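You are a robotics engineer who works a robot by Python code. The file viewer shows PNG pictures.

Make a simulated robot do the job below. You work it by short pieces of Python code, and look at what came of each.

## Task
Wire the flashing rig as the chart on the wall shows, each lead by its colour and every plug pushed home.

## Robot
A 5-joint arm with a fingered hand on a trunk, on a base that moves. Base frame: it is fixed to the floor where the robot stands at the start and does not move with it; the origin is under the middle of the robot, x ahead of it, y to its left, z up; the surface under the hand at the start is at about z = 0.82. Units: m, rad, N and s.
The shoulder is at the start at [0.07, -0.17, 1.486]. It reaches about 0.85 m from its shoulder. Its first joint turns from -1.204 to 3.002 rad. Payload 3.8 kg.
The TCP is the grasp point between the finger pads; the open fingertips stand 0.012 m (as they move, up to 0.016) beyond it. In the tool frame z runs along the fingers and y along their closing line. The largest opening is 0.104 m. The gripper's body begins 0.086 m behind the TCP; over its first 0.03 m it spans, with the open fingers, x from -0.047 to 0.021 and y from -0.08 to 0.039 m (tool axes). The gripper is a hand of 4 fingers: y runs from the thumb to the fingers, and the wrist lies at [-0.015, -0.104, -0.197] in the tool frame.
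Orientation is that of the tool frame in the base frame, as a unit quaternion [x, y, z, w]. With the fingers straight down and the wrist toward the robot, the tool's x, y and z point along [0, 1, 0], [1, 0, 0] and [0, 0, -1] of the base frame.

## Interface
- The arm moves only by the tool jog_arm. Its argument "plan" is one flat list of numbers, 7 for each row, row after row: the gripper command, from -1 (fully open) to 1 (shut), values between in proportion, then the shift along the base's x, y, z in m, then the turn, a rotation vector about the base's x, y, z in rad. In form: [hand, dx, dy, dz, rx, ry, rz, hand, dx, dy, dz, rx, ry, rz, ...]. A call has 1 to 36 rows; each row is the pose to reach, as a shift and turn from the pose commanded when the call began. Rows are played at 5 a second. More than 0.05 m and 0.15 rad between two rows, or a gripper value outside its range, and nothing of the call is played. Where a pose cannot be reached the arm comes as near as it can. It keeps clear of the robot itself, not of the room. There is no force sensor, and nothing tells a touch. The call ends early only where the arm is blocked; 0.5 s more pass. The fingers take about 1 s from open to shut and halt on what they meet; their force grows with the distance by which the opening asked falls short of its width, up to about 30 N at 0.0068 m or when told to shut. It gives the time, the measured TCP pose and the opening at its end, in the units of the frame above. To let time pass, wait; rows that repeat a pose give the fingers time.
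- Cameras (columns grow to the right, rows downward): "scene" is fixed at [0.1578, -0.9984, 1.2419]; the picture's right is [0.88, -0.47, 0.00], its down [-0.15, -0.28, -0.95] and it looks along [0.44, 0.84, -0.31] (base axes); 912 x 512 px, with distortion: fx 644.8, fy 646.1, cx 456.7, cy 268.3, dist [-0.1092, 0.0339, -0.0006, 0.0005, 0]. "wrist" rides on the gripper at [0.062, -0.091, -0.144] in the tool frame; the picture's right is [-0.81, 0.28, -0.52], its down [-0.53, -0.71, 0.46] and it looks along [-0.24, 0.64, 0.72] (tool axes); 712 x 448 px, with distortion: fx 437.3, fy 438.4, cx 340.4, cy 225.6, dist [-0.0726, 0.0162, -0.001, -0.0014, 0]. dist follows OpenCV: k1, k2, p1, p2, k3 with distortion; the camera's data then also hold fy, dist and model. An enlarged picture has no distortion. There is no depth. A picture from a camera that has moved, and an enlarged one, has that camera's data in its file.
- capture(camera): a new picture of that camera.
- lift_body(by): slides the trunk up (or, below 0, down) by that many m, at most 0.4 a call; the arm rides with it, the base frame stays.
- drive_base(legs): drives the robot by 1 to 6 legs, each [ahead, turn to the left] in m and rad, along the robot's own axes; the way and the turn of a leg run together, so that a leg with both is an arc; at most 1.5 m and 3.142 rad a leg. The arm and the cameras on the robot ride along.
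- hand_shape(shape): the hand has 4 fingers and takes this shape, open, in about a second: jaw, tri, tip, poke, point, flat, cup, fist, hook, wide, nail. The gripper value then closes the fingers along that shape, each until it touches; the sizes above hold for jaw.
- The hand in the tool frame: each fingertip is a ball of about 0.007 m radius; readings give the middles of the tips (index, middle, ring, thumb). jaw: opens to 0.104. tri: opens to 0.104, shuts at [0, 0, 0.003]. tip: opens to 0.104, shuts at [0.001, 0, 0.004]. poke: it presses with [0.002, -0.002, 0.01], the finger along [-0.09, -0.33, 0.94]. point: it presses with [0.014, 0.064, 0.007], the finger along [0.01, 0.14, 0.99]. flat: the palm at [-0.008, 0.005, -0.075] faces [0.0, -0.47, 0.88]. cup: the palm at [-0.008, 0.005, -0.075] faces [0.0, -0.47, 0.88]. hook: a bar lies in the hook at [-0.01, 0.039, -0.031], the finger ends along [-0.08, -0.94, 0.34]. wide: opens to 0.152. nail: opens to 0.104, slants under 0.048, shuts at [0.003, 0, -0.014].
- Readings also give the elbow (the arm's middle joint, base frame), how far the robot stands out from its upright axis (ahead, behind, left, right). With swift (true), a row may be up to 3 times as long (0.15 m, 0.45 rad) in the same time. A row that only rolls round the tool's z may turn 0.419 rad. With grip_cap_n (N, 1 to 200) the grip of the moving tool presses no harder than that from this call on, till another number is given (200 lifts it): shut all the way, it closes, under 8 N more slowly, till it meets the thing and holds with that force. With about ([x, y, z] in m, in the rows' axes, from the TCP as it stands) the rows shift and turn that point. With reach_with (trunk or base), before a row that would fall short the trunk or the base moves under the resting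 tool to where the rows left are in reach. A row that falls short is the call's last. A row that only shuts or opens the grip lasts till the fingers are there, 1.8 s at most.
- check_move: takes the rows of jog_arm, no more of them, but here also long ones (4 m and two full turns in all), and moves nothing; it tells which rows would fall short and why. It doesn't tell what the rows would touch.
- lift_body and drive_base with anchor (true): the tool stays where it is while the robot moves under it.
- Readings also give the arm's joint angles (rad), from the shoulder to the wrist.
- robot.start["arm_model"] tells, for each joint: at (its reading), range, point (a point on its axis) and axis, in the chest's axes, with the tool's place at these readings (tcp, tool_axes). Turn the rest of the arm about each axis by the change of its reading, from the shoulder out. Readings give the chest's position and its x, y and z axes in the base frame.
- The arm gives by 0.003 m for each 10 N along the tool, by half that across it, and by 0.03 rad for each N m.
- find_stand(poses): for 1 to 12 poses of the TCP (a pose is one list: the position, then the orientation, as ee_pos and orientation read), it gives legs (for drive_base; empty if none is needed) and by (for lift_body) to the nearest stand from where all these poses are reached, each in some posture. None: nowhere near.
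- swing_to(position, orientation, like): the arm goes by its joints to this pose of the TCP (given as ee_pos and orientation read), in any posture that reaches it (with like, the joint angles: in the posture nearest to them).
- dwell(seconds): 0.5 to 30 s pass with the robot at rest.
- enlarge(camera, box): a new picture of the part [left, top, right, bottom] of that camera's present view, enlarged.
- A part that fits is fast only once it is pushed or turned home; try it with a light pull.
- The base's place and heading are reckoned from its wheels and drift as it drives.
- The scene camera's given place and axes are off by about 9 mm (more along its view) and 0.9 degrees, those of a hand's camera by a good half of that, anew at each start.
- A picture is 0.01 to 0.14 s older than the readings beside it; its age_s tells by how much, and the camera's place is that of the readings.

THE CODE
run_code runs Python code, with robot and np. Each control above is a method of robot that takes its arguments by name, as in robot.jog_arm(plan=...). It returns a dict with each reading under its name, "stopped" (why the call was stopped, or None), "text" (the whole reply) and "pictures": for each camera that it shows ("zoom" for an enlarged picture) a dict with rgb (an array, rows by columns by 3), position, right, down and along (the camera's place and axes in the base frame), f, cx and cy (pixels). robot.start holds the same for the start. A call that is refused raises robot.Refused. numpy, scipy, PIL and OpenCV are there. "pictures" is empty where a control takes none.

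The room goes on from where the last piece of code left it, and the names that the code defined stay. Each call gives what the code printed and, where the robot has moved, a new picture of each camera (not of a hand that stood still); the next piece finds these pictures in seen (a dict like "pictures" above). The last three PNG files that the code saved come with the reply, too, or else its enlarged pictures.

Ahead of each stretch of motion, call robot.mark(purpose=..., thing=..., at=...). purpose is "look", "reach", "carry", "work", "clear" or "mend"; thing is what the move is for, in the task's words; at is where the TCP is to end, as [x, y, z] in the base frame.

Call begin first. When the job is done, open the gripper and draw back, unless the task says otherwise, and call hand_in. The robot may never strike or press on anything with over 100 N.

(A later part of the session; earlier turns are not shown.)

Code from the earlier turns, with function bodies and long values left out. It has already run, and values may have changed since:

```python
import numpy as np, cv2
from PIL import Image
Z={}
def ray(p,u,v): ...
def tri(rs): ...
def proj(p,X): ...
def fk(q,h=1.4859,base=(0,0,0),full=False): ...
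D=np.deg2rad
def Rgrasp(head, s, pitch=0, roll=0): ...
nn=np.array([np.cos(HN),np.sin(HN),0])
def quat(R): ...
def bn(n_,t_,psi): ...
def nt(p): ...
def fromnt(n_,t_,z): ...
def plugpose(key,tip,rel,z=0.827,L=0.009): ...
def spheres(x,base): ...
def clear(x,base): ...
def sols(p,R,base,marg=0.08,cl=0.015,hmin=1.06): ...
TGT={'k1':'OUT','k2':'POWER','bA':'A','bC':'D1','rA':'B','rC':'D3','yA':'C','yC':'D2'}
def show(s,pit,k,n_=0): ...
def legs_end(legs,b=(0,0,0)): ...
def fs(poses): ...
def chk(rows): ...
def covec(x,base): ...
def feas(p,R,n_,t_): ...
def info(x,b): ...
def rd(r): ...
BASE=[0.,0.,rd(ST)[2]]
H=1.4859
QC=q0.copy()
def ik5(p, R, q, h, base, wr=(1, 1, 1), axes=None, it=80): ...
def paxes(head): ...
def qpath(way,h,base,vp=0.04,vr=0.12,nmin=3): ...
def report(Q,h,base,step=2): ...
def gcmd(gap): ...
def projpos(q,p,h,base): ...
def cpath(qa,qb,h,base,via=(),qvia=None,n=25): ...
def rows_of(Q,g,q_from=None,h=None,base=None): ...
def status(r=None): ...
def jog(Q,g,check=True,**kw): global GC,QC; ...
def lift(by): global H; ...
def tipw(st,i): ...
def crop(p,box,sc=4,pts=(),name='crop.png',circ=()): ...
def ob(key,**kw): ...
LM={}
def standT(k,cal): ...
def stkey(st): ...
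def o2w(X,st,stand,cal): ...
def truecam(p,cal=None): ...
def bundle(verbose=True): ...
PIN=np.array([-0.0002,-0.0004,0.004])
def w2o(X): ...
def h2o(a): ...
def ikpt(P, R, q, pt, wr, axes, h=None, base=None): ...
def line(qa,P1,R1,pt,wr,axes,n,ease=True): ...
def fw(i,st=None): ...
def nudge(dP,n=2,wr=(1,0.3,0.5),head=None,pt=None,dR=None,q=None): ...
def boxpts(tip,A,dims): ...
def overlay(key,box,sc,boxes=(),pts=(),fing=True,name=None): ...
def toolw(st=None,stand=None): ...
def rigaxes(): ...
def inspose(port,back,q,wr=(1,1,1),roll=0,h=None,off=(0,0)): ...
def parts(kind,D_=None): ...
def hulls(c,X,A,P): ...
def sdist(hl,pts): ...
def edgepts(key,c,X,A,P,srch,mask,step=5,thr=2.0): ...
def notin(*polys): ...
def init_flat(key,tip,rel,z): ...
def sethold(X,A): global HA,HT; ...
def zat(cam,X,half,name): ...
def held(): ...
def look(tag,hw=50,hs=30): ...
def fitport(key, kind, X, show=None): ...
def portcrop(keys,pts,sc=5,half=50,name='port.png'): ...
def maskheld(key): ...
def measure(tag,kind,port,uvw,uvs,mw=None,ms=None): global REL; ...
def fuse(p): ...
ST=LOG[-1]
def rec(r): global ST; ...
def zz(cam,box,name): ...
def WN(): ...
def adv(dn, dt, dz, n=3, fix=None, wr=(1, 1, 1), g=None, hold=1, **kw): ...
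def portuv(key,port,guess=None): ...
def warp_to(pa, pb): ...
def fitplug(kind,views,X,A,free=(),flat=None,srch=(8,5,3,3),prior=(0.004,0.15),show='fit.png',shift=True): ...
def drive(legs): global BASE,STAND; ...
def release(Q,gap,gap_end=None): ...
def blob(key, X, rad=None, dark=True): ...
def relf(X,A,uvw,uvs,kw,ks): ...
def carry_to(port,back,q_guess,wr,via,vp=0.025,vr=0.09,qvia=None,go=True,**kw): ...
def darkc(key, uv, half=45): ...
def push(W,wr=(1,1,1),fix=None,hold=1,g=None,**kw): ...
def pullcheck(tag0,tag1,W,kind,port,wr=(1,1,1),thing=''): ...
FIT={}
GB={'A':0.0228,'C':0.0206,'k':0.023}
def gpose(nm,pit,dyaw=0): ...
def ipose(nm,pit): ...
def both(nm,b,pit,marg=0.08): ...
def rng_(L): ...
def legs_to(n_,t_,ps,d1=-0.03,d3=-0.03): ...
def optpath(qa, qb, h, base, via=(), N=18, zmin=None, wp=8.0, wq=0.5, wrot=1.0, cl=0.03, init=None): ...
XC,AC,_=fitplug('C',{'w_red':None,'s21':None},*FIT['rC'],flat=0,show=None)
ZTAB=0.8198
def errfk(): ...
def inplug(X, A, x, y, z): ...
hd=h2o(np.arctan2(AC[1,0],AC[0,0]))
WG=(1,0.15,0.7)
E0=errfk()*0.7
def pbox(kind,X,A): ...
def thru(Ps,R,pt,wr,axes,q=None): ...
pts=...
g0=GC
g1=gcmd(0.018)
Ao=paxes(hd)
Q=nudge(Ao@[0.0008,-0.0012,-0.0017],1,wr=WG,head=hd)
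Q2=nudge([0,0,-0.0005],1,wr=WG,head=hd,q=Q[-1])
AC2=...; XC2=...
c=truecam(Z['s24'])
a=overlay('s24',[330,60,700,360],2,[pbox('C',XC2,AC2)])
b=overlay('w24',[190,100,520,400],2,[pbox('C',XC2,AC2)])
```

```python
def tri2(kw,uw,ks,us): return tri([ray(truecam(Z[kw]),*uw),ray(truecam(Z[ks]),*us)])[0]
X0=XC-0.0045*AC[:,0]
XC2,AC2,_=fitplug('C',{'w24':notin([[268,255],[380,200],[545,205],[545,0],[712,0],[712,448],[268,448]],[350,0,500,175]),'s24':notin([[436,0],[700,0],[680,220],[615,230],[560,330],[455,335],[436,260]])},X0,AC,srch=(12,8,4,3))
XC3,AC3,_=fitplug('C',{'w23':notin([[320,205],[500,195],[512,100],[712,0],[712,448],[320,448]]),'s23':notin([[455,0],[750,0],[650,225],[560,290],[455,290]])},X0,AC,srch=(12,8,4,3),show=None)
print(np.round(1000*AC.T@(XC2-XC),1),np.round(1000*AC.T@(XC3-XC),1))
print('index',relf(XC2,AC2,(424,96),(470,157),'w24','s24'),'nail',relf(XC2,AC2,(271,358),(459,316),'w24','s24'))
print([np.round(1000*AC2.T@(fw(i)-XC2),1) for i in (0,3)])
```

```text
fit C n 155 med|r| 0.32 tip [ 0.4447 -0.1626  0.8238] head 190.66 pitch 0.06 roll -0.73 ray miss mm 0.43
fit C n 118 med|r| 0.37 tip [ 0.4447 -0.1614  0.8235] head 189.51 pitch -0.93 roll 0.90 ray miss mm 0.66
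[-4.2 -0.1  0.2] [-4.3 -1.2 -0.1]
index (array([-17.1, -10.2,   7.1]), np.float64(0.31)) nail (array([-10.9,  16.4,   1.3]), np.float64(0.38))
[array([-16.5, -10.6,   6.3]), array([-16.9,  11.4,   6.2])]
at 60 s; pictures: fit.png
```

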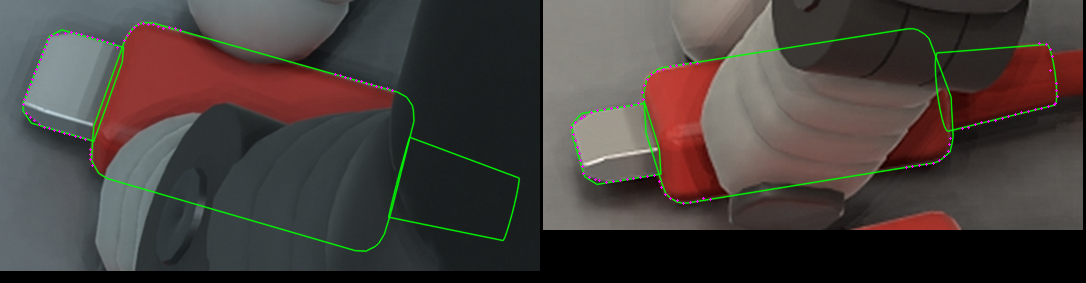

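```python
robot.mark(purpose='mend',thing='red lead, narrow plug: grip further back and lower',at=[float(v) for v in np.array(ST['ee_pos'])+Ao@[-0.0045,0,-0.003]])
XC,AC=XC2,paxes(np.arctan2(AC2[1,0],AC2[0,0]));hd=h2o(np.arctan2(AC[1,0],AC[0,0]));Ao=paxes(hd)
pa,Ra=fk(QC,H,BASE);Pn=pa+Ra@PIN
Q=thru([Pn+Ao@v for v in ([-0.003,0,0],[-0.005,-0.0003,-0.0015],[-0.005,-0.0003,-0.0028])],Rgrasp(hd,1,D(26)),PIN,WG,Ao)
jog(np.r_[[QC],Q],gcmd(0.0195))
Z['W25']=WN();zat('wrist',XC-0.018*AC[:,0],48,'w25');zat('scene',XC-0.018*AC[:,0],24,'s25')
print([np.round(1000*AC.T@(fw(i)-XC),1) for i in (0,3)])
```

```text
end [-0.97  2.02  1.57  0.85  1.49] rot [ 0.01  1.14 -0.02]
t 61.8 stop None gap 0.0202 ee(nt) [ 0.464  -0.1581  0.8308] ee-fk mm [-0.  -1.3  1.9] rot deg [-0.21  0.38 -0.14] dq [-0.003  0.003 -0.009  0.013  0.007] dh -0.0008 tips [0.0, 0.0121, 0.0028] [0.0026, -0.0146, 0.0022]
[array([-20.8, -13.6,   4.6]), array([-18.6,  13.1,   6.4])]
at 62 s; pictures: scene, wrist, 309_zoom.png, 310_zoom.png
```

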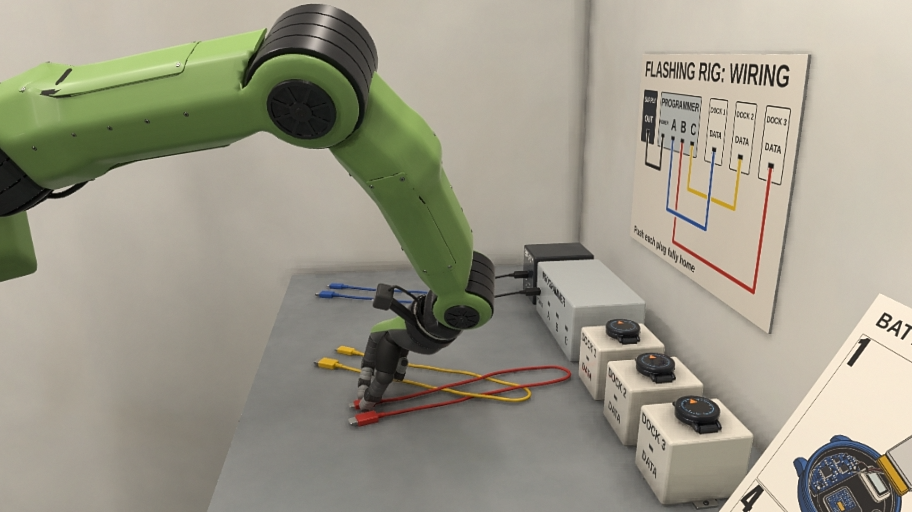

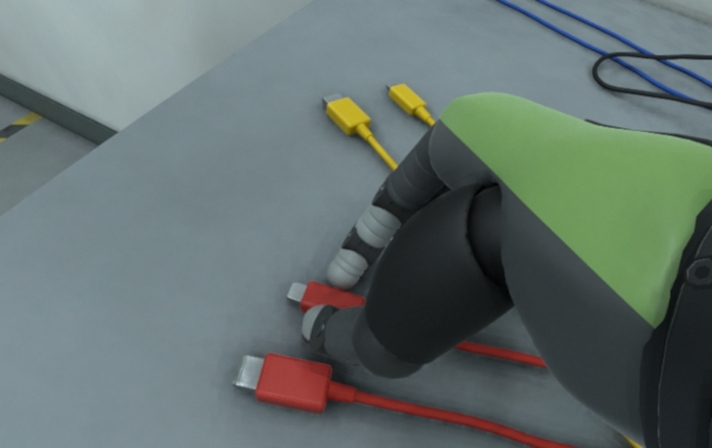

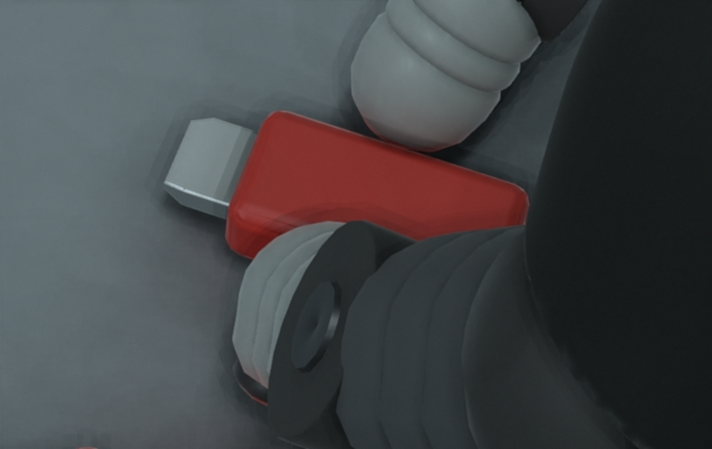

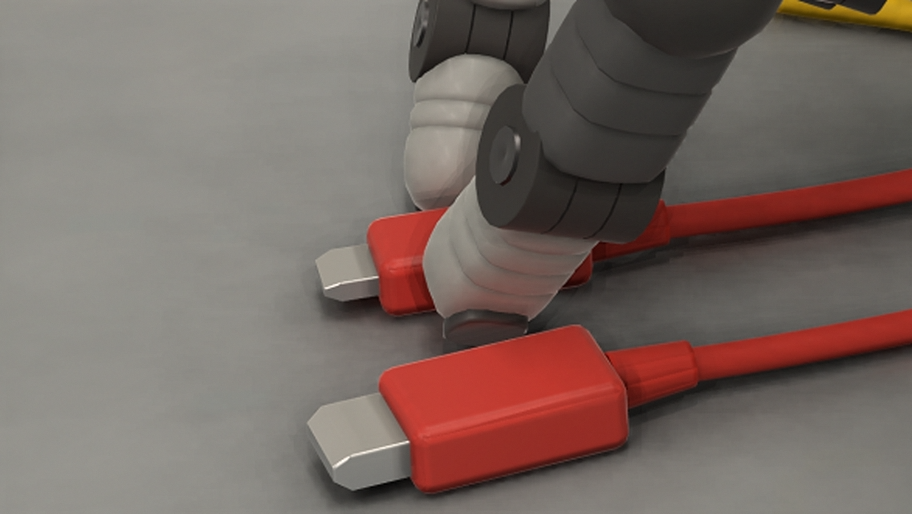

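```python
Q=nudge(Ao@[-0.001,0,0.0005],1,wr=WG,head=hd)
jog(np.r_[Q,Q],[gcmd(0.013),1],grip_cap_n=8)
print([np.round(1000*AC.T@(fw(i)-XC),1) for i in (0,3)])
Z['W26']=WN();zat('wrist',XC-0.018*AC[:,0],48,'w26');zat('scene',XC-0.018*AC[:,0],24,'s26')
robot.mark(purpose='carry',thing='red lead, narrow plug, to DOCK 3',at=[float(v) for v in w2o(LM['D3']-0.03*nn)])
Q=nudge([0,0,0.010],3,wr=WG,head=hd)
jog(Q,1,grip_cap_n=16)
Z['W27']=WN();zat('wrist',XC-0.018*AC[:,0]+[0,0,0.008],48,'w27');zat('scene',XC-0.018*AC[:,0]+[0,0,0.006],24,'s27')
```

```text
end err mm 0.00 rot [ 0.   0.1 -0. ] q [-0.97  2.02  1.57  0.86  1.49]
t 62.7 stop None gap 0.0168 ee(nt) [ 0.4644 -0.158   0.831 ] ee-fk mm [-0.6 -1.4  1.6] rot deg [-0.28  0.34 -0.  ] dq [-0.004  0.004 -0.01   0.011  0.007] dh -0.0009 tips [0.0013, 0.0115, 0.002] [0.0047, -0.0129, 0.002]
[array([-20.4, -13.1,   5.9]), array([-17.3,  11.3,   7.5])]
end err mm 0.00 rot [-0.03 -2.2   0.03] q [-0.96  2.03  1.55  0.91  1.52]
t 63.8 stop None gap 0.0096 ee(nt) [ 0.4671 -0.1589  0.838 ] ee-fk mm [ 2.  -2.3 -1.4] rot deg [-0.19  0.17  0.03] dq [-0.007  0.001 -0.008  0.007 -0.   ] dh 0.0000 tips [0.0024, 0.0056, 0.0021] [0.001, -0.0065, 0.0008]
at 64 s; pictures: scene, wrist, 317_zoom.png, 322_zoom.png, 323_zoom.png
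```

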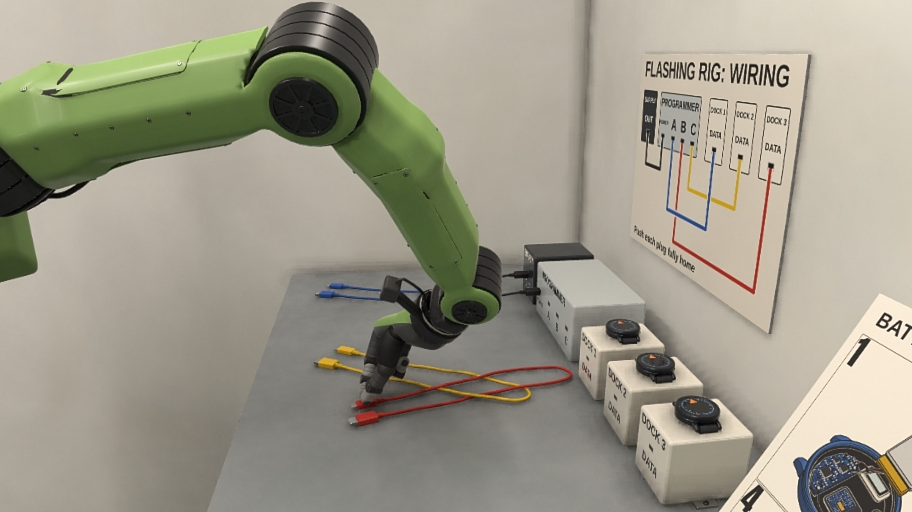

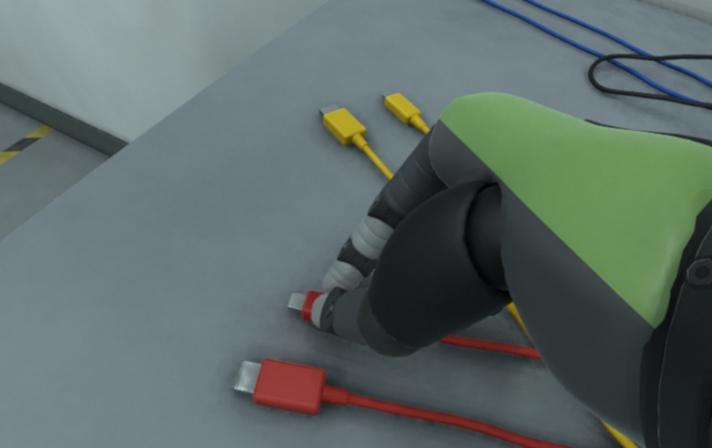

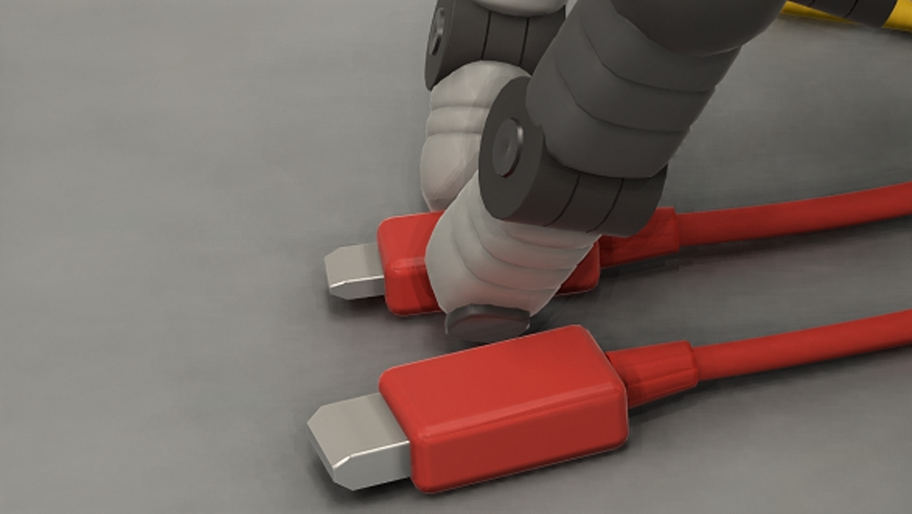

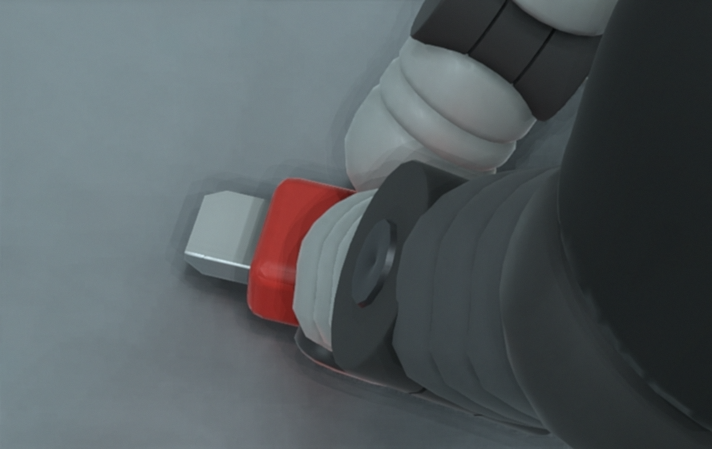

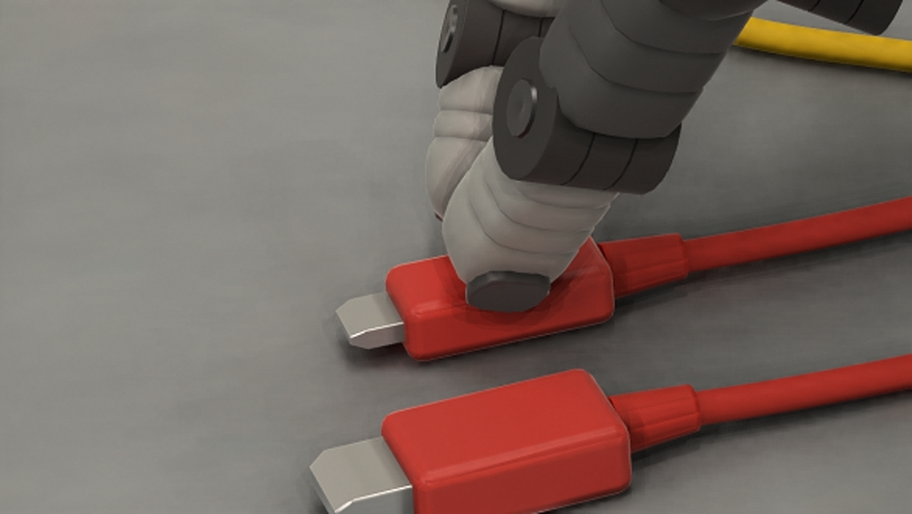

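```python
robot.mark(purpose='mend',thing='red lead, narrow plug: change to the nail pinch',at=[float(v) for v in np.array(ST['ee_pos'])+[0,0,0.02]])
Q=nudge([0,0,0.02],3,wr=WG,head=hd)
jog(Q,gcmd(0.02))
r=rec(robot.hand_shape(shape='nail'));GC=-1;print(r['text'])
jog(np.array([QC]),gcmd(0.022));print(ST['fingertips'])
Z['W28']=WN();zat('wrist',toolw()[0]-toolw()[1][:,2]*0.012,75,'w28');zat('scene',toolw()[0]-[0,0,0.004],45,'s28')
```

```text
end err mm 0.00 rot [-0.05 -3.97  0.06] q [-0.94  2.04  1.51  1.01  1.58]
t 65.2 stop None gap 0.0211 ee(nt) [ 0.4665 -0.1586  0.8569] ee-fk mm [ 1.1 -2.1 -2.3] rot deg [-0.1   0.25  0.08] dq [-0.005 -0.002 -0.004  0.003 -0.001] dh 0.0000 tips [-0.0001, 0.0162, 0.0042] [-0.0009, -0.0182, 0.0021]
t: 66.1
ee_pos: [0.378, -0.3159, 0.8568]
orientation: [0.082, 0.96, 0.023, -0.268]
finger_gap: 0.0976
shape: nail
fingertips: [[-0.0002, 0.0553, 0.0031], [-0.0077, -0.0041, -0.0473], [-0.0253, -0.0068, -0.0557], [0.0002, -0.059, 0.002]]
joint angles: [-0.949, 2.039, 0.0, 1.51, 0.0, 1.016, 1.58]
elbow: [0.2945, -0.4853, 1.2344]
trunk travel left (down, up): [-0.624, 0.316]
robot x, y, heading: [-0.1143, -0.1611, 0.479]
stands out: [0.451, 0.272, 0.309, 0.577]
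chest position: [-0.1136, -0.1627, 1.17]
chest axes: [[0.8871, 0.4617, 0.0], [-0.4617, 0.8871, 0.0003], [0.0002, -0.0002, 1.0]]
t 68.6 stop None gap 0.022 ee(nt) [ 0.4663 -0.1587  0.8568] ee-fk mm [ 0.9 -2.2 -2.4] rot deg [-0.1   0.25  0.08] dq [-0.005 -0.002 -0.004  0.003 -0.001] dh 0.0000 tips [0.0025, 0.017, -0.0137] [0.0015, -0.0184, -0.0142]
[[0.0025, 0.017, -0.0137], [-0.0092, -0.0046, -0.0469], [-0.0254, -0.007, -0.055], [0.0015, -0.0184, -0.0142]]
at 69 s; pictures: scene, wrist, 332_zoom.png, 333_zoom.png
```

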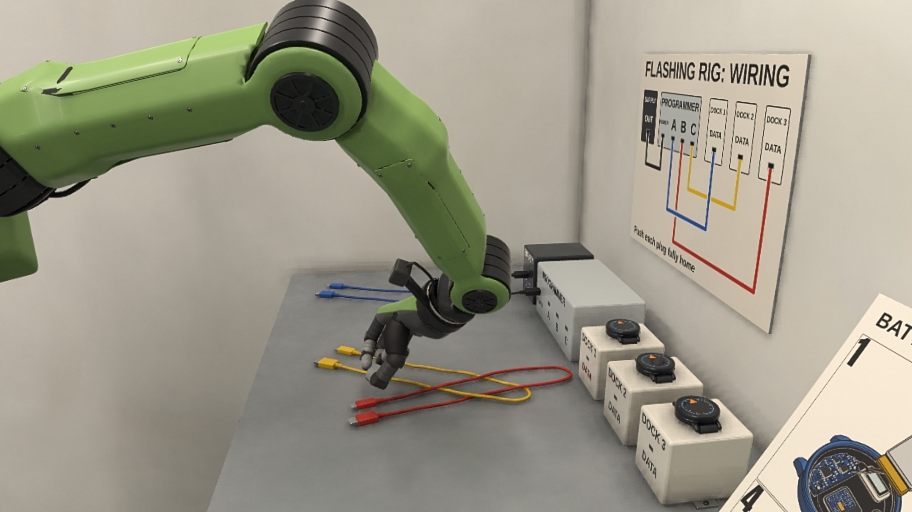

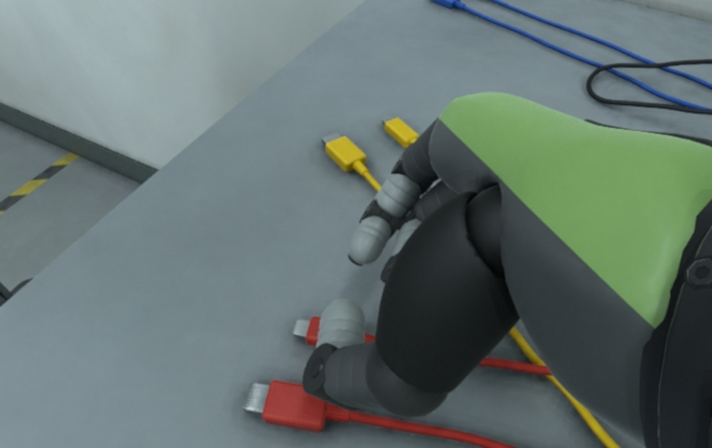

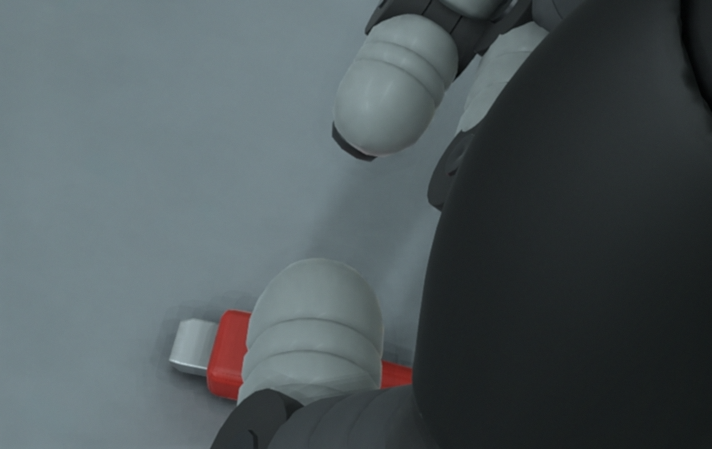

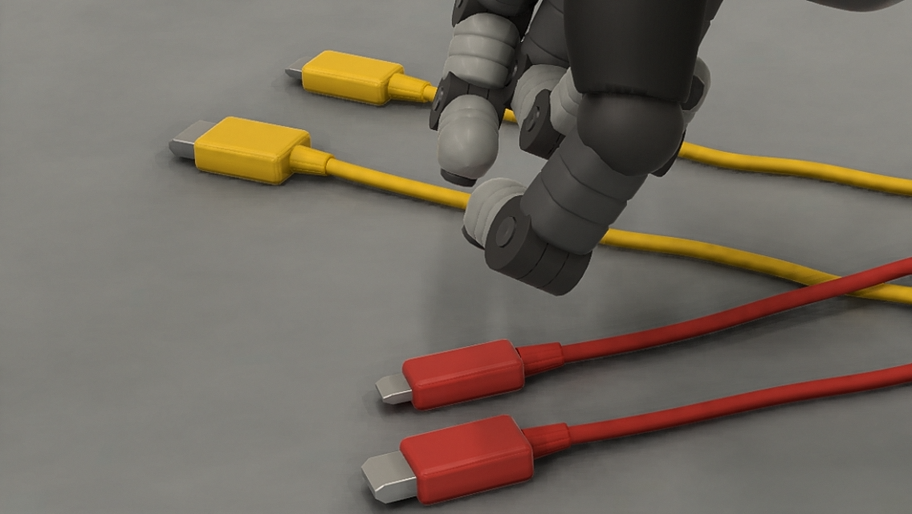

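```python
zat('scene',fw(3)*0.5+fw(0)*0.5,26,'s28b');zz('wrist',[270,200,430,420],'w28b')
pw,Rw=toolw()
a=overlay('s28b',[300,40,660,460],2);b=overlay('w28b',[200,0,560,420],2)
Image.fromarray(np.hstack([a,b])).save('a.png')
```

```text
at 69 s; pictures: a.png
```

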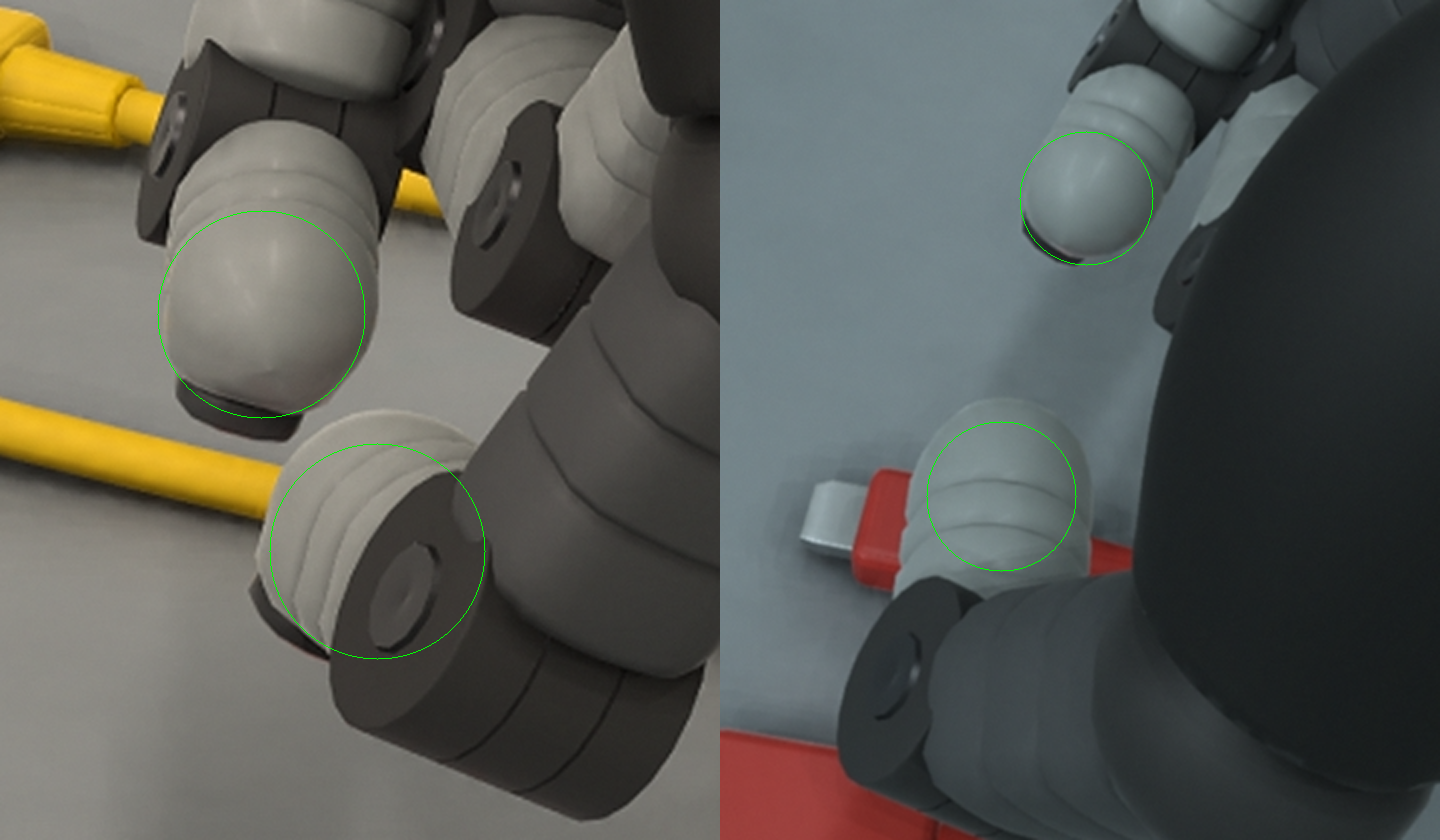

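```python
for n,uw,us in [('thumb hub',(286.5,337.5),(501.5,338.5)),('index hub',(385,23.5),(384,106.5)),('index nail +x',(351.5,114),(389,237)),('index nail -x',(379,131.5),(449,256.5)),('index ball',(384,98),(436,194)),('thumb ball',(341,245),(491,308)),('middle hub',(437,135),(548,141))]:
    P,e=tri([ray(truecam(Z['w28b']),*uw),ray(truecam(Z['s28b']),*us)]);print(n,np.round(1000*Rw.T@(P-pw),1),round(e[0]*1000,2))
for n,uw,us in [('tip-shape thumb hub',(348,309),(520,142))]:
    p_,R_=toolw(Z['w24']['st']);P,e=tri([ray(truecam(Z['w24']),*uw),ray(truecam(Z['s24']),*us)]);print(n,np.round(1000*R_.T@(P-p_),1),round(e[0]*1000,2))
```

```text
thumb hub [  7.8 -40.6 -20.1] 0.31
index hub [  9.2  30.9 -18.1] 0.16
index nail +x [ 5.7 14.1 -7.6] 0.22
index nail -x [-2.  13.5 -8.2] 0.54
index ball [  2.3  16.7 -14.4] 0.27
thumb ball [  1.8 -18.5 -15.3] 0.14
middle hub [ -2.1   1.6 -31.7] 0.05
tip-shape thumb hub [  8.4 -23.4 -16.6] 0.54
at 69 s; pictures: none, as the robot has not moved
```

```python
PIN_TIP=PIN.copy();PIN=np.array([0.002,-0.0006,-0.014])
def gpose(nm,pit,dyaw=0):
    X,A=FIT[nm];hd=h2o(np.arctan2(A[1,0],A[0,0]));P=w2o(X-GB[nm[1]]*A[:,0]);P[2]=ZTAB+0.009;return P,Rgrasp(hd+D(dyaw),1,D(pit)),hd
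def ipose(nm,pit):
    hn=h2o(rigaxes());P=w2o(LM[TGT[nm]])-0.017*paxes(hn)[:,0]+[0,0,0.005];return P,Rgrasp(hn,1,D(pit)),hn
XC,AC,_=fitplug('C',{'s28':None},*init_flat('s28',(379,390),(562,352),ZTAB+0.004),flat=ZTAB+0.004,show=None)
XA,AA,_=fitplug('A',{'s28':None},*init_flat('s28',(371,480),(569,434),ZTAB+0.0045),flat=ZTAB+0.0045,show=None)
FIT['rC']=(XC,AC);FIT['rA']=(XA,AA)
for L in (0.0088,0.022,0.0348): print('A inner side in C frame',np.round(1000*AC.T@(XA+AA@[-L,-0.0085,0]-XC),1))
for pit in (0,8,15):
  for n_,t_ in [(-0.047,-0.192),(0.02,-0.15),(0.08,-0.12),(0.08,-0.2)]:
    row=''
    for nm in ('rC','rA','yA','yC','bA','bC'):
        G=[];I=[]
        for ps in range(-6,91,2):
            b=bn(n_,t_,ps);g,i=both(nm,b,pit,0.08)
            if g: G.append(ps)
            if any(abs(covec(x,b)[0][:3]@nn)<D(2.2)/0.01 and covec(x,b)[1]>0.05 for x in i): I.append(ps)
        row+=' | %s G %s I %s'%(nm,rng_(G),rng_(I))
    print(pit,(n_,t_),row)
```

```text
fit C n 85 med|r| 0.73 tip [ 0.4484 -0.1643  0.8238] head 196.41 pitch 0.01 roll 0.01 ray miss mm 0.00
fit A n 97 med|r| 0.34 tip [ 0.4477 -0.203   0.8243] head 198.21 pitch 0.01 roll 0.02 ray miss mm 0.00
A inner side in C frame [ 3.3 28.1  0.5]
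A inner side in C frame [-9.9 27.6  0.5]
A inner side in C frame [-22.7  27.2   0.5]
0 (-0.047, -0.192)  | rC G 16..36,72..90 I - | rA G 12..30,76..90 I - | yA G 26..62 I - | yC G 30..66 I - | bA G 20..26,58..90 I - | bC G 20..26,60..62,80..90 I -
0 (0.02, -0.15)  | rC G 8..24,76..90 I - | rA G 4..18,80..90 I 48..54 | yA G 42..52 I 44..48 | yC G 44..56 I - | bA G 22..34,60..86 I 54..60 | bC G 20..34,78..90 I 34..40
0 (0.08, -0.12)  | rC G 2..14,80..84 I - | rA G -2..8,82..90 I 42..50 | yA G 40..46 I 38..42 | yC G 46..48 I - | bA G 24..42,72..82 I 46..54 | bC G 30..44,80..88 I 30..36
0 (0.08, -0.2)  | rC G 14..28,78..82 I - | rA G 8..22,80..84 I 50..56 | yA G 50..50 I 44..52 | yC G 16..20,52..56 I - | bA G 84..90 I 54..60 | bC G - I 36..42
8 (-0.047, -0.192)  | rC G 18..32,84..90 I 26..28 | rA G 14..26,88..90 I - | yA G 26..66 I 56..56 | yC G 30..70 I 34..36 | bA G 54..90 I - | bC G 58..90 I 44..46
8 (0.02, -0.15)  | rC G 10..22,88..90 I 16..26 | rA G 6..16 I 48..54 | yA G 36..60 I 44..50 | yC G 34..62 I 24..34 | bA G 56..90 I 54..60 | bC G 58..90 I 34..42
8 (0.08, -0.12)  | rC G 4..14 I 10..22 | rA G 0..8 I 44..50 | yA G 40..56 I 40..46 | yC G 44..58 I 20..30 | bA G 58..84 I 48..56 | bC G 32..32,62..90 I 30..38
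8 (0.08, -0.2)  | rC G 14..26,90..90 I 18..30 | rA G 10..20 I 50..58 | yA G 52..60 I 46..52,56..56 | yC G 54..62 I 28..36 | bA G 34..38,66..90 I 56..62 | bC G 32..36,68..90 I 38..44
15 (-0.047, -0.192)  | rC G 20..32 I 24..30 | rA G 16..26 I 60..62 | yA G 26..70 I 54..56 | yC G 30..74 I 32..38 | bA G 56..90 I 70..70 | bC G 62..90 I 42..46
15 (0.02, -0.15)  | rC G 12..22 I 16..28 | rA G 8..16 I 48..56 | yA G 30..64 I 44..52 | yC G 26..66 I 24..36 | bA G 56..90 I 54..62 | bC G 58..90 I 34..44
15 (0.08, -0.12)  | rC G 6..14 I 10..26 | rA G 0..8 I 46..52 | yA G 36..60 I 40..50 | yC G 40..62 I 20..32 | bA G 56..88 I 50..58 | bC G 60..90 I 30..40
15 (0.08, -0.2)  | rC G 16..26 I 18..30 | rA G 12..20 I 52..62 | yA G 48..64 I 48..56 | yC G 50..68 I 28..38 | bA G 62..90 I 56..66 | bC G 64..90 I 38..48
at 69 s; pictures: none, as the robot has not moved
```

```python
robot.mark(purpose='mend',thing='red lead, narrow plug: move it clear of the wide plug',at=[float(v) for v in inplug(XC,AC,-19,-45,14)])
hd=h2o(np.arctan2(AC[1,0],AC[0,0]));Ao=paxes(hd);TH_=np.array([0.0003,-0.035,0.003]);E0=fromnt(0.001,-0.002,-0.001)
Rg=Rgrasp(hd-D(6),1,D(19));WG=(1,0.3,0.4)
pts=[(-19,16,27),(-19,15.6,19),(-19,15.6,12.2),(-19,15.6,11.8),(-18,10,11.8),(-17,1,11.8),(-16,-8,11.8),(-15.5,-13,11.8),(-16,-10,15),(-17,-3,24)]
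Qp=thru([inplug(XC,AC,*p)-E0 for p in pts],Rg,TH_,WG,Ao)
Q0=qpath([QC,Qp[0]],H,BASE,vp=0.012,vr=0.07);report(Q0,H,BASE)
g=gcmd(0.055)
jog(np.r_[Q0,Qp[:1]],np.r_[np.linspace(GC,g,len(Q0)+1)[1:],g]);print(ST['fingertips'])
zat('scene',XC-0.018*AC[:,0]+[0,0,0.008],34,'s29');print([np.round(1000*AC.T@(fw(i)-XC),1) for i in (0,3)])
```

```text
end [-0.9   2.08  1.68  0.75  1.54] rot [-0.18 -3.    0.7 ]
0 [-0.94  2.04  1.53  0.99  1.57] [ 0.465 -0.154  0.858] cl 0.069 xhead -169 z [-0.49 -0.1  -0.87]
2 [-0.93  2.06  1.58  0.9   1.55] [ 0.463 -0.142  0.852] cl 0.066 xhead -168 z [-0.44 -0.1  -0.89]
3 [-0.93  2.07  1.59  0.88  1.54] [ 0.462 -0.139  0.85 ] cl 0.065 xhead -168 z [-0.42 -0.1  -0.9 ]
t 69.7 stop None gap 0.0543 ee(nt) [ 0.4611 -0.1405  0.8509] ee-fk mm [-1.3 -1.7  0.7] rot deg [-0.11  0.03 -0.31] dq [-0.004 -0.005 -0.001 -0.002  0.001] dh 0.0016 tips [-0.0003, 0.0349, -0.0092] [0.0003, -0.0358, -0.0097]
[[-0.0003, 0.0349, -0.0092], [-0.0092, -0.0046, -0.0469], [-0.0254, -0.007, -0.055], [0.0003, -0.0358, -0.0097]]
[array([-28.6, -54.2,  35.1]), array([-22.2,  16.2,  36.2])]
at 70 s; pictures: scene, wrist, 339_zoom.png
```

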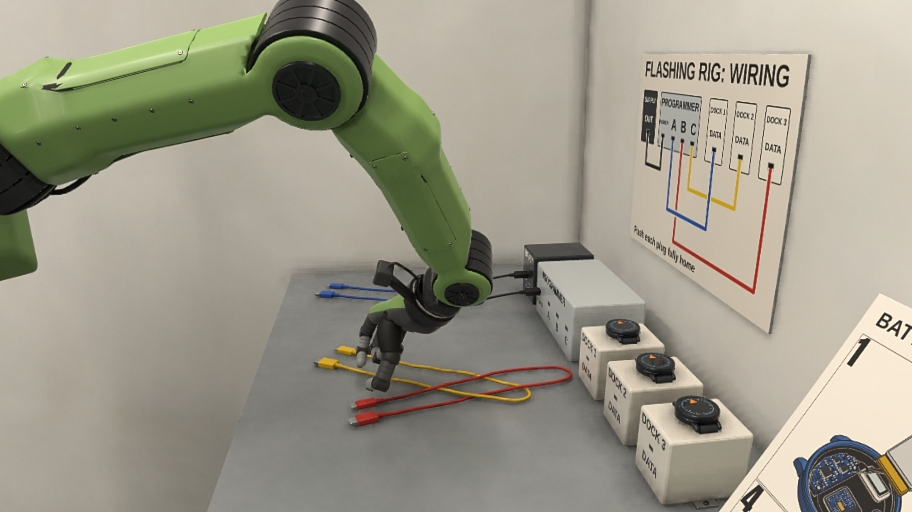

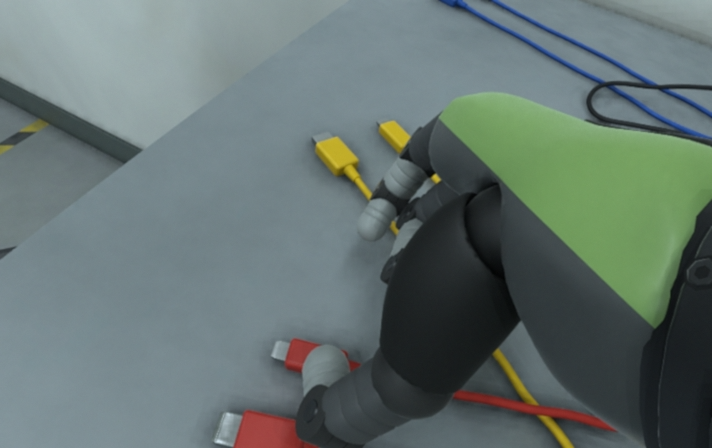

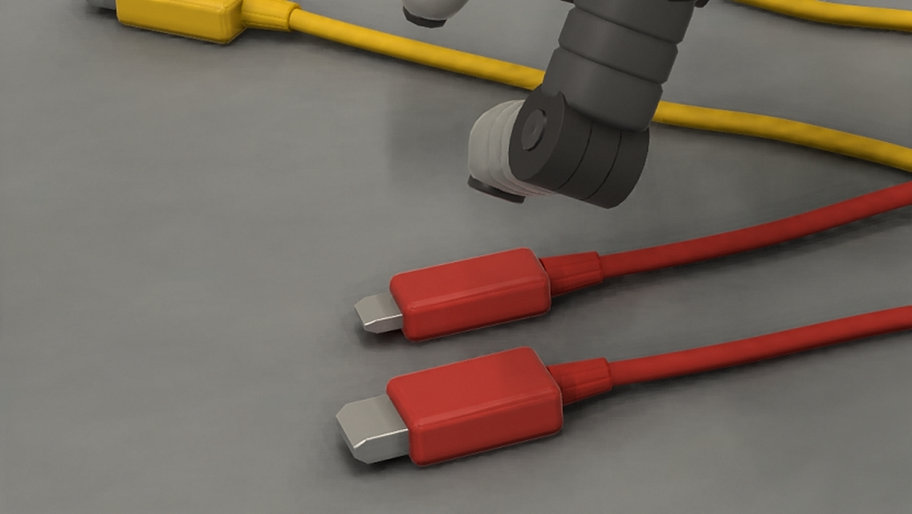

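```python
TH_=np.array(ST['fingertips'][3]);E0=fromnt(0.0,-0.0018,0.0)
pts=[(-20,15,32),(-19,14.5,22),(-19,14.5,14.5),(-19,13.5,13.2),(-18,7,13.2),(-17,-2,13.2),(-16,-10,13.2),(-15.5,-15.5,13.2),(-16,-13,16),(-17,-10,22)]
Qp=thru([inplug(XC,AC,*p)-E0 for p in pts],Rg,TH_,WG,Ao)
qe=thru([inplug(XC,AC,-17,-27,27)-E0],Rgrasp(hd-D(9),1,D(19)),PIN,WG,Ao,q=Qp[-1])
Qe=qpath([Qp[-1],qe[0]],H,BASE,vp=0.012,vr=0.07)
jog(np.r_[Qp,Qe],np.r_[np.full(len(Qp),g),np.linspace(g,gcmd(0.024),len(Qe)+1)[1:]])
Xm=XC-0.018*AC[:,0]-0.02*AC[:,1];Z['W30']=WN();zat('wrist',Xm,60,'w30');zat('scene',Xm+[0,0,0.006],34,'s30')
```

```text
end [-0.9   2.06  1.76  0.59  1.49] rot [ 0.11  1.71 -0.44]
end [-0.93  2.04  1.68  0.73  1.54] rot [-0.28 -4.55  1.08]
t 73.0 stop None gap 0.0288 ee(nt) [ 0.4515 -0.1345  0.8312] ee-fk mm [ 0.4 -1.4 -1.9] rot deg [-0.01  0.21 -0.28] dq [ 0.001 -0.003 -0.002 -0.001  0.002] dh -0.0002 tips [0.0026, 0.0194, -0.0127] [0.0026, -0.0235, -0.0153]
at 73 s; pictures: scene, wrist, 345_zoom.png, 346_zoom.png
```

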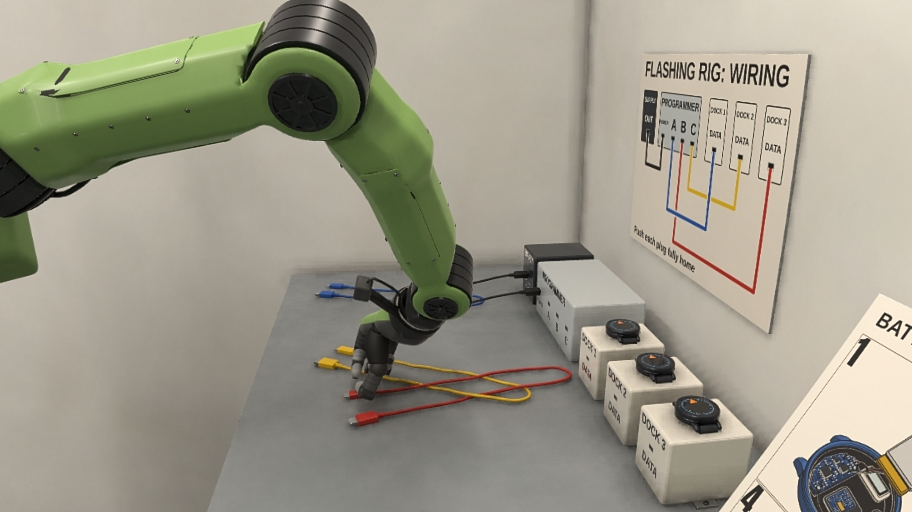

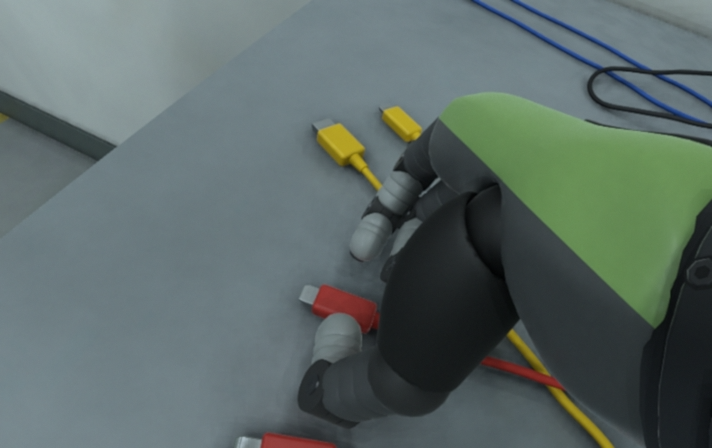

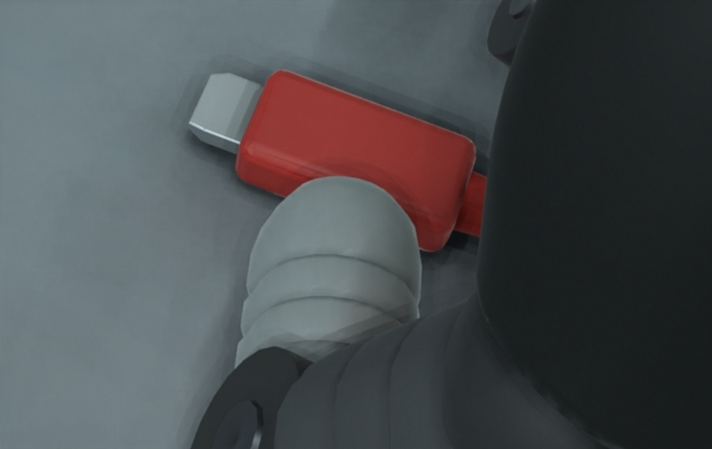

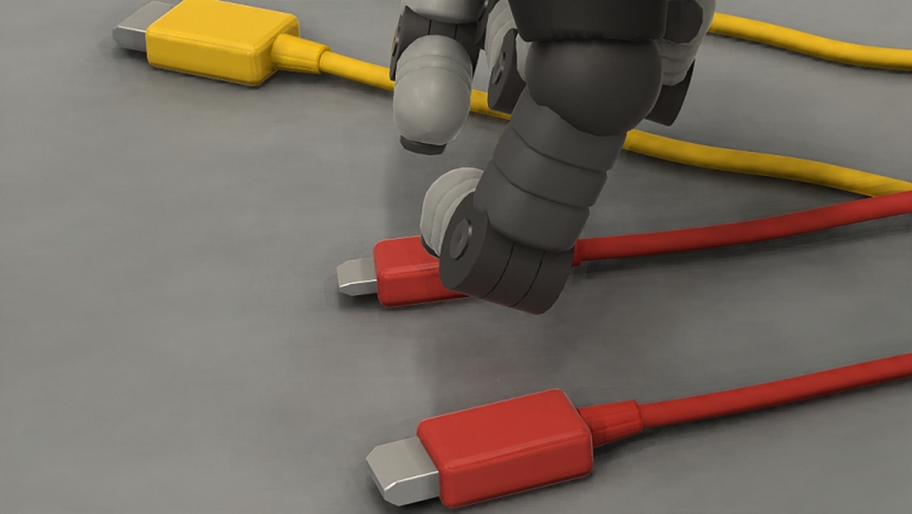

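```python
X0,A0=init_flat('w30',(203,102),(470,198),ZTAB+0.004)
XC,AC,_=fitplug('C',{'w30':notin([[250,230],[300,175],[380,175],[425,230],[425,448],[240,448]],[484,0,712,448]),'s30':notin([418,0,582,320])},X0,A0,flat=0,srch=(12,8,4,3))
FIT['rC']=(XC,AC);hd=h2o(np.arctan2(AC[1,0],AC[0,0]));Ao=paxes(hd)
print([np.round(1000*AC.T@(fw(i)-XC),1) for i in (0,3)],errfk())
E0=fromnt(0.0003,-0.0015,-0.0005);Rg=Rgrasp(hd,1,D(17));WG=(1,0.15,0.7)
Q=line(QC,inplug(XC,AC,-21.5,0,8.2)-E0,Rg,PIN,WG,Ao,4)
robot.mark(purpose='reach',thing='red lead, narrow plug',at=[float(v) for v in fk(Q[-1],H,BASE)[0]])
jog(Q,GC)
print([np.round(1000*AC.T@(fw(i)-XC),1) for i in (0,3)])
Z['W31']=WN();zat('wrist',XC-0.018*AC[:,0],48,'w31');zat('scene',XC-0.018*AC[:,0],24,'s31')
```

```text
fit C n 154 med|r| 0.29 tip [ 0.4377 -0.1351  0.8238] head 186.29 pitch 0.00 roll 0.00 ray miss mm 0.48
[array([-17.9, -20. ,  19.9]), array([-20.4,  22.8,  22.6])] [-0.0001 -0.001  -0.0019]
end err mm 0.00 rot [-0.01 -1.31  0.03] q [-0.93  2.    1.73  0.59  1.48]
t 74.9 stop None gap 0.0238 ee(nt) [ 0.455  -0.1343  0.813 ] ee-fk mm [ 0.8 -2.2 -1.6] rot deg [-0.04  0.02 -0.28] dq [-0.003 -0.003  0.001 -0.007 -0.003] dh 0.0019 tips [0.0034, 0.0192, -0.0139] [0.0024, -0.0198, -0.0153]
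[array([-20.6, -19. ,   3.4]), array([-21.8,  20. ,   4.5])]
at 75 s; pictures: scene, wrist, fit.png
```

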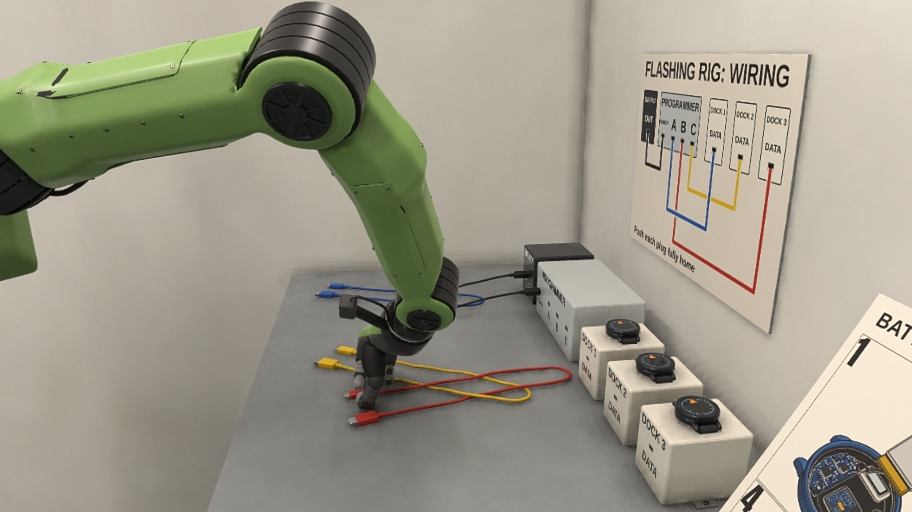

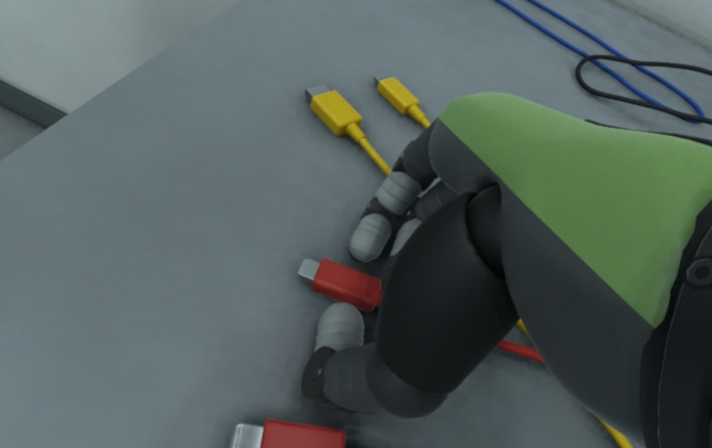

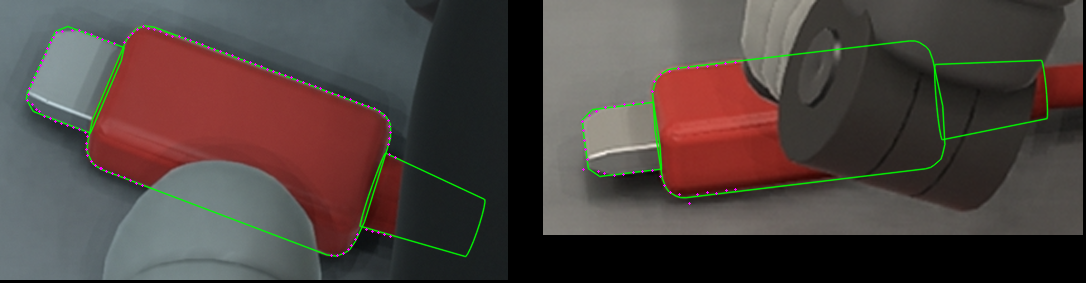

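```python
Q=nudge([0,0,-0.0008],1,wr=WG,head=hd)
jog(np.r_[Q,Q],[GC,1],grip_cap_n=5)
print([np.round(1000*AC.T@(fw(i)-XC),1) for i in (0,3)])
Z['W32']=WN();zat('wrist',XC-0.018*AC[:,0],48,'w32');zat('scene',XC-0.018*AC[:,0],24,'s32')
Image.fromarray(np.vstack([np.hstack([Z['w31']['rgb'][:,120:620],Z['s31']['rgb'][30:478,250:750]]),np.hstack([Z['w32']['rgb'][:,120:620],Z['s32']['rgb'][30:478,250:750]])])).save('a.png')
```

```text
end err mm 0.00 rot [ 0.    0.26 -0.  ] q [-0.93  1.99  1.73  0.58  1.48]
t 76.2 stop None gap 0.0103 ee(nt) [ 0.4556 -0.1328  0.814 ] ee-fk mm [ 1.4 -0.7  0.2] rot deg [ 0.05  0.3  -0.29] dq [-0.001 -0.002 -0.004  0.002  0.003] dh -0.0007 tips [0.0033, 0.009, -0.0138] [0.0031, -0.0137, -0.0156]
[array([-21.5, -10.3,   4.3]), array([-22.1,  12.5,   5.9])]
Traceback (most recent call last):
  File "code89", line 6, in <module>
    Image.fromarray(np.vstack([np.hstack([Z['w31']['rgb'][:,120:620],Z['s31']['rgb'][30:478,250:750]]),np.hstack([Z['w32']['rgb'][:,120:620],Z['s32']['rgb'][30:478,250:750]])])).save('a.png')
                               ~~~~~~~~~^^^^^^^^^^^^^^^^^^^^^^^^^^^^^^^^^^^^^^^^^^^^^^^^^^^^^^^^^^^^^^
ValueError: all the input array dimensions except for the concatenation axis must match exactly, but along dimension 0, the array at index 0 has size 449 and the array at index 1 has size 448
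at 76 s; pictures: scene, wrist, 359_zoom.png, 360_zoom.png
```

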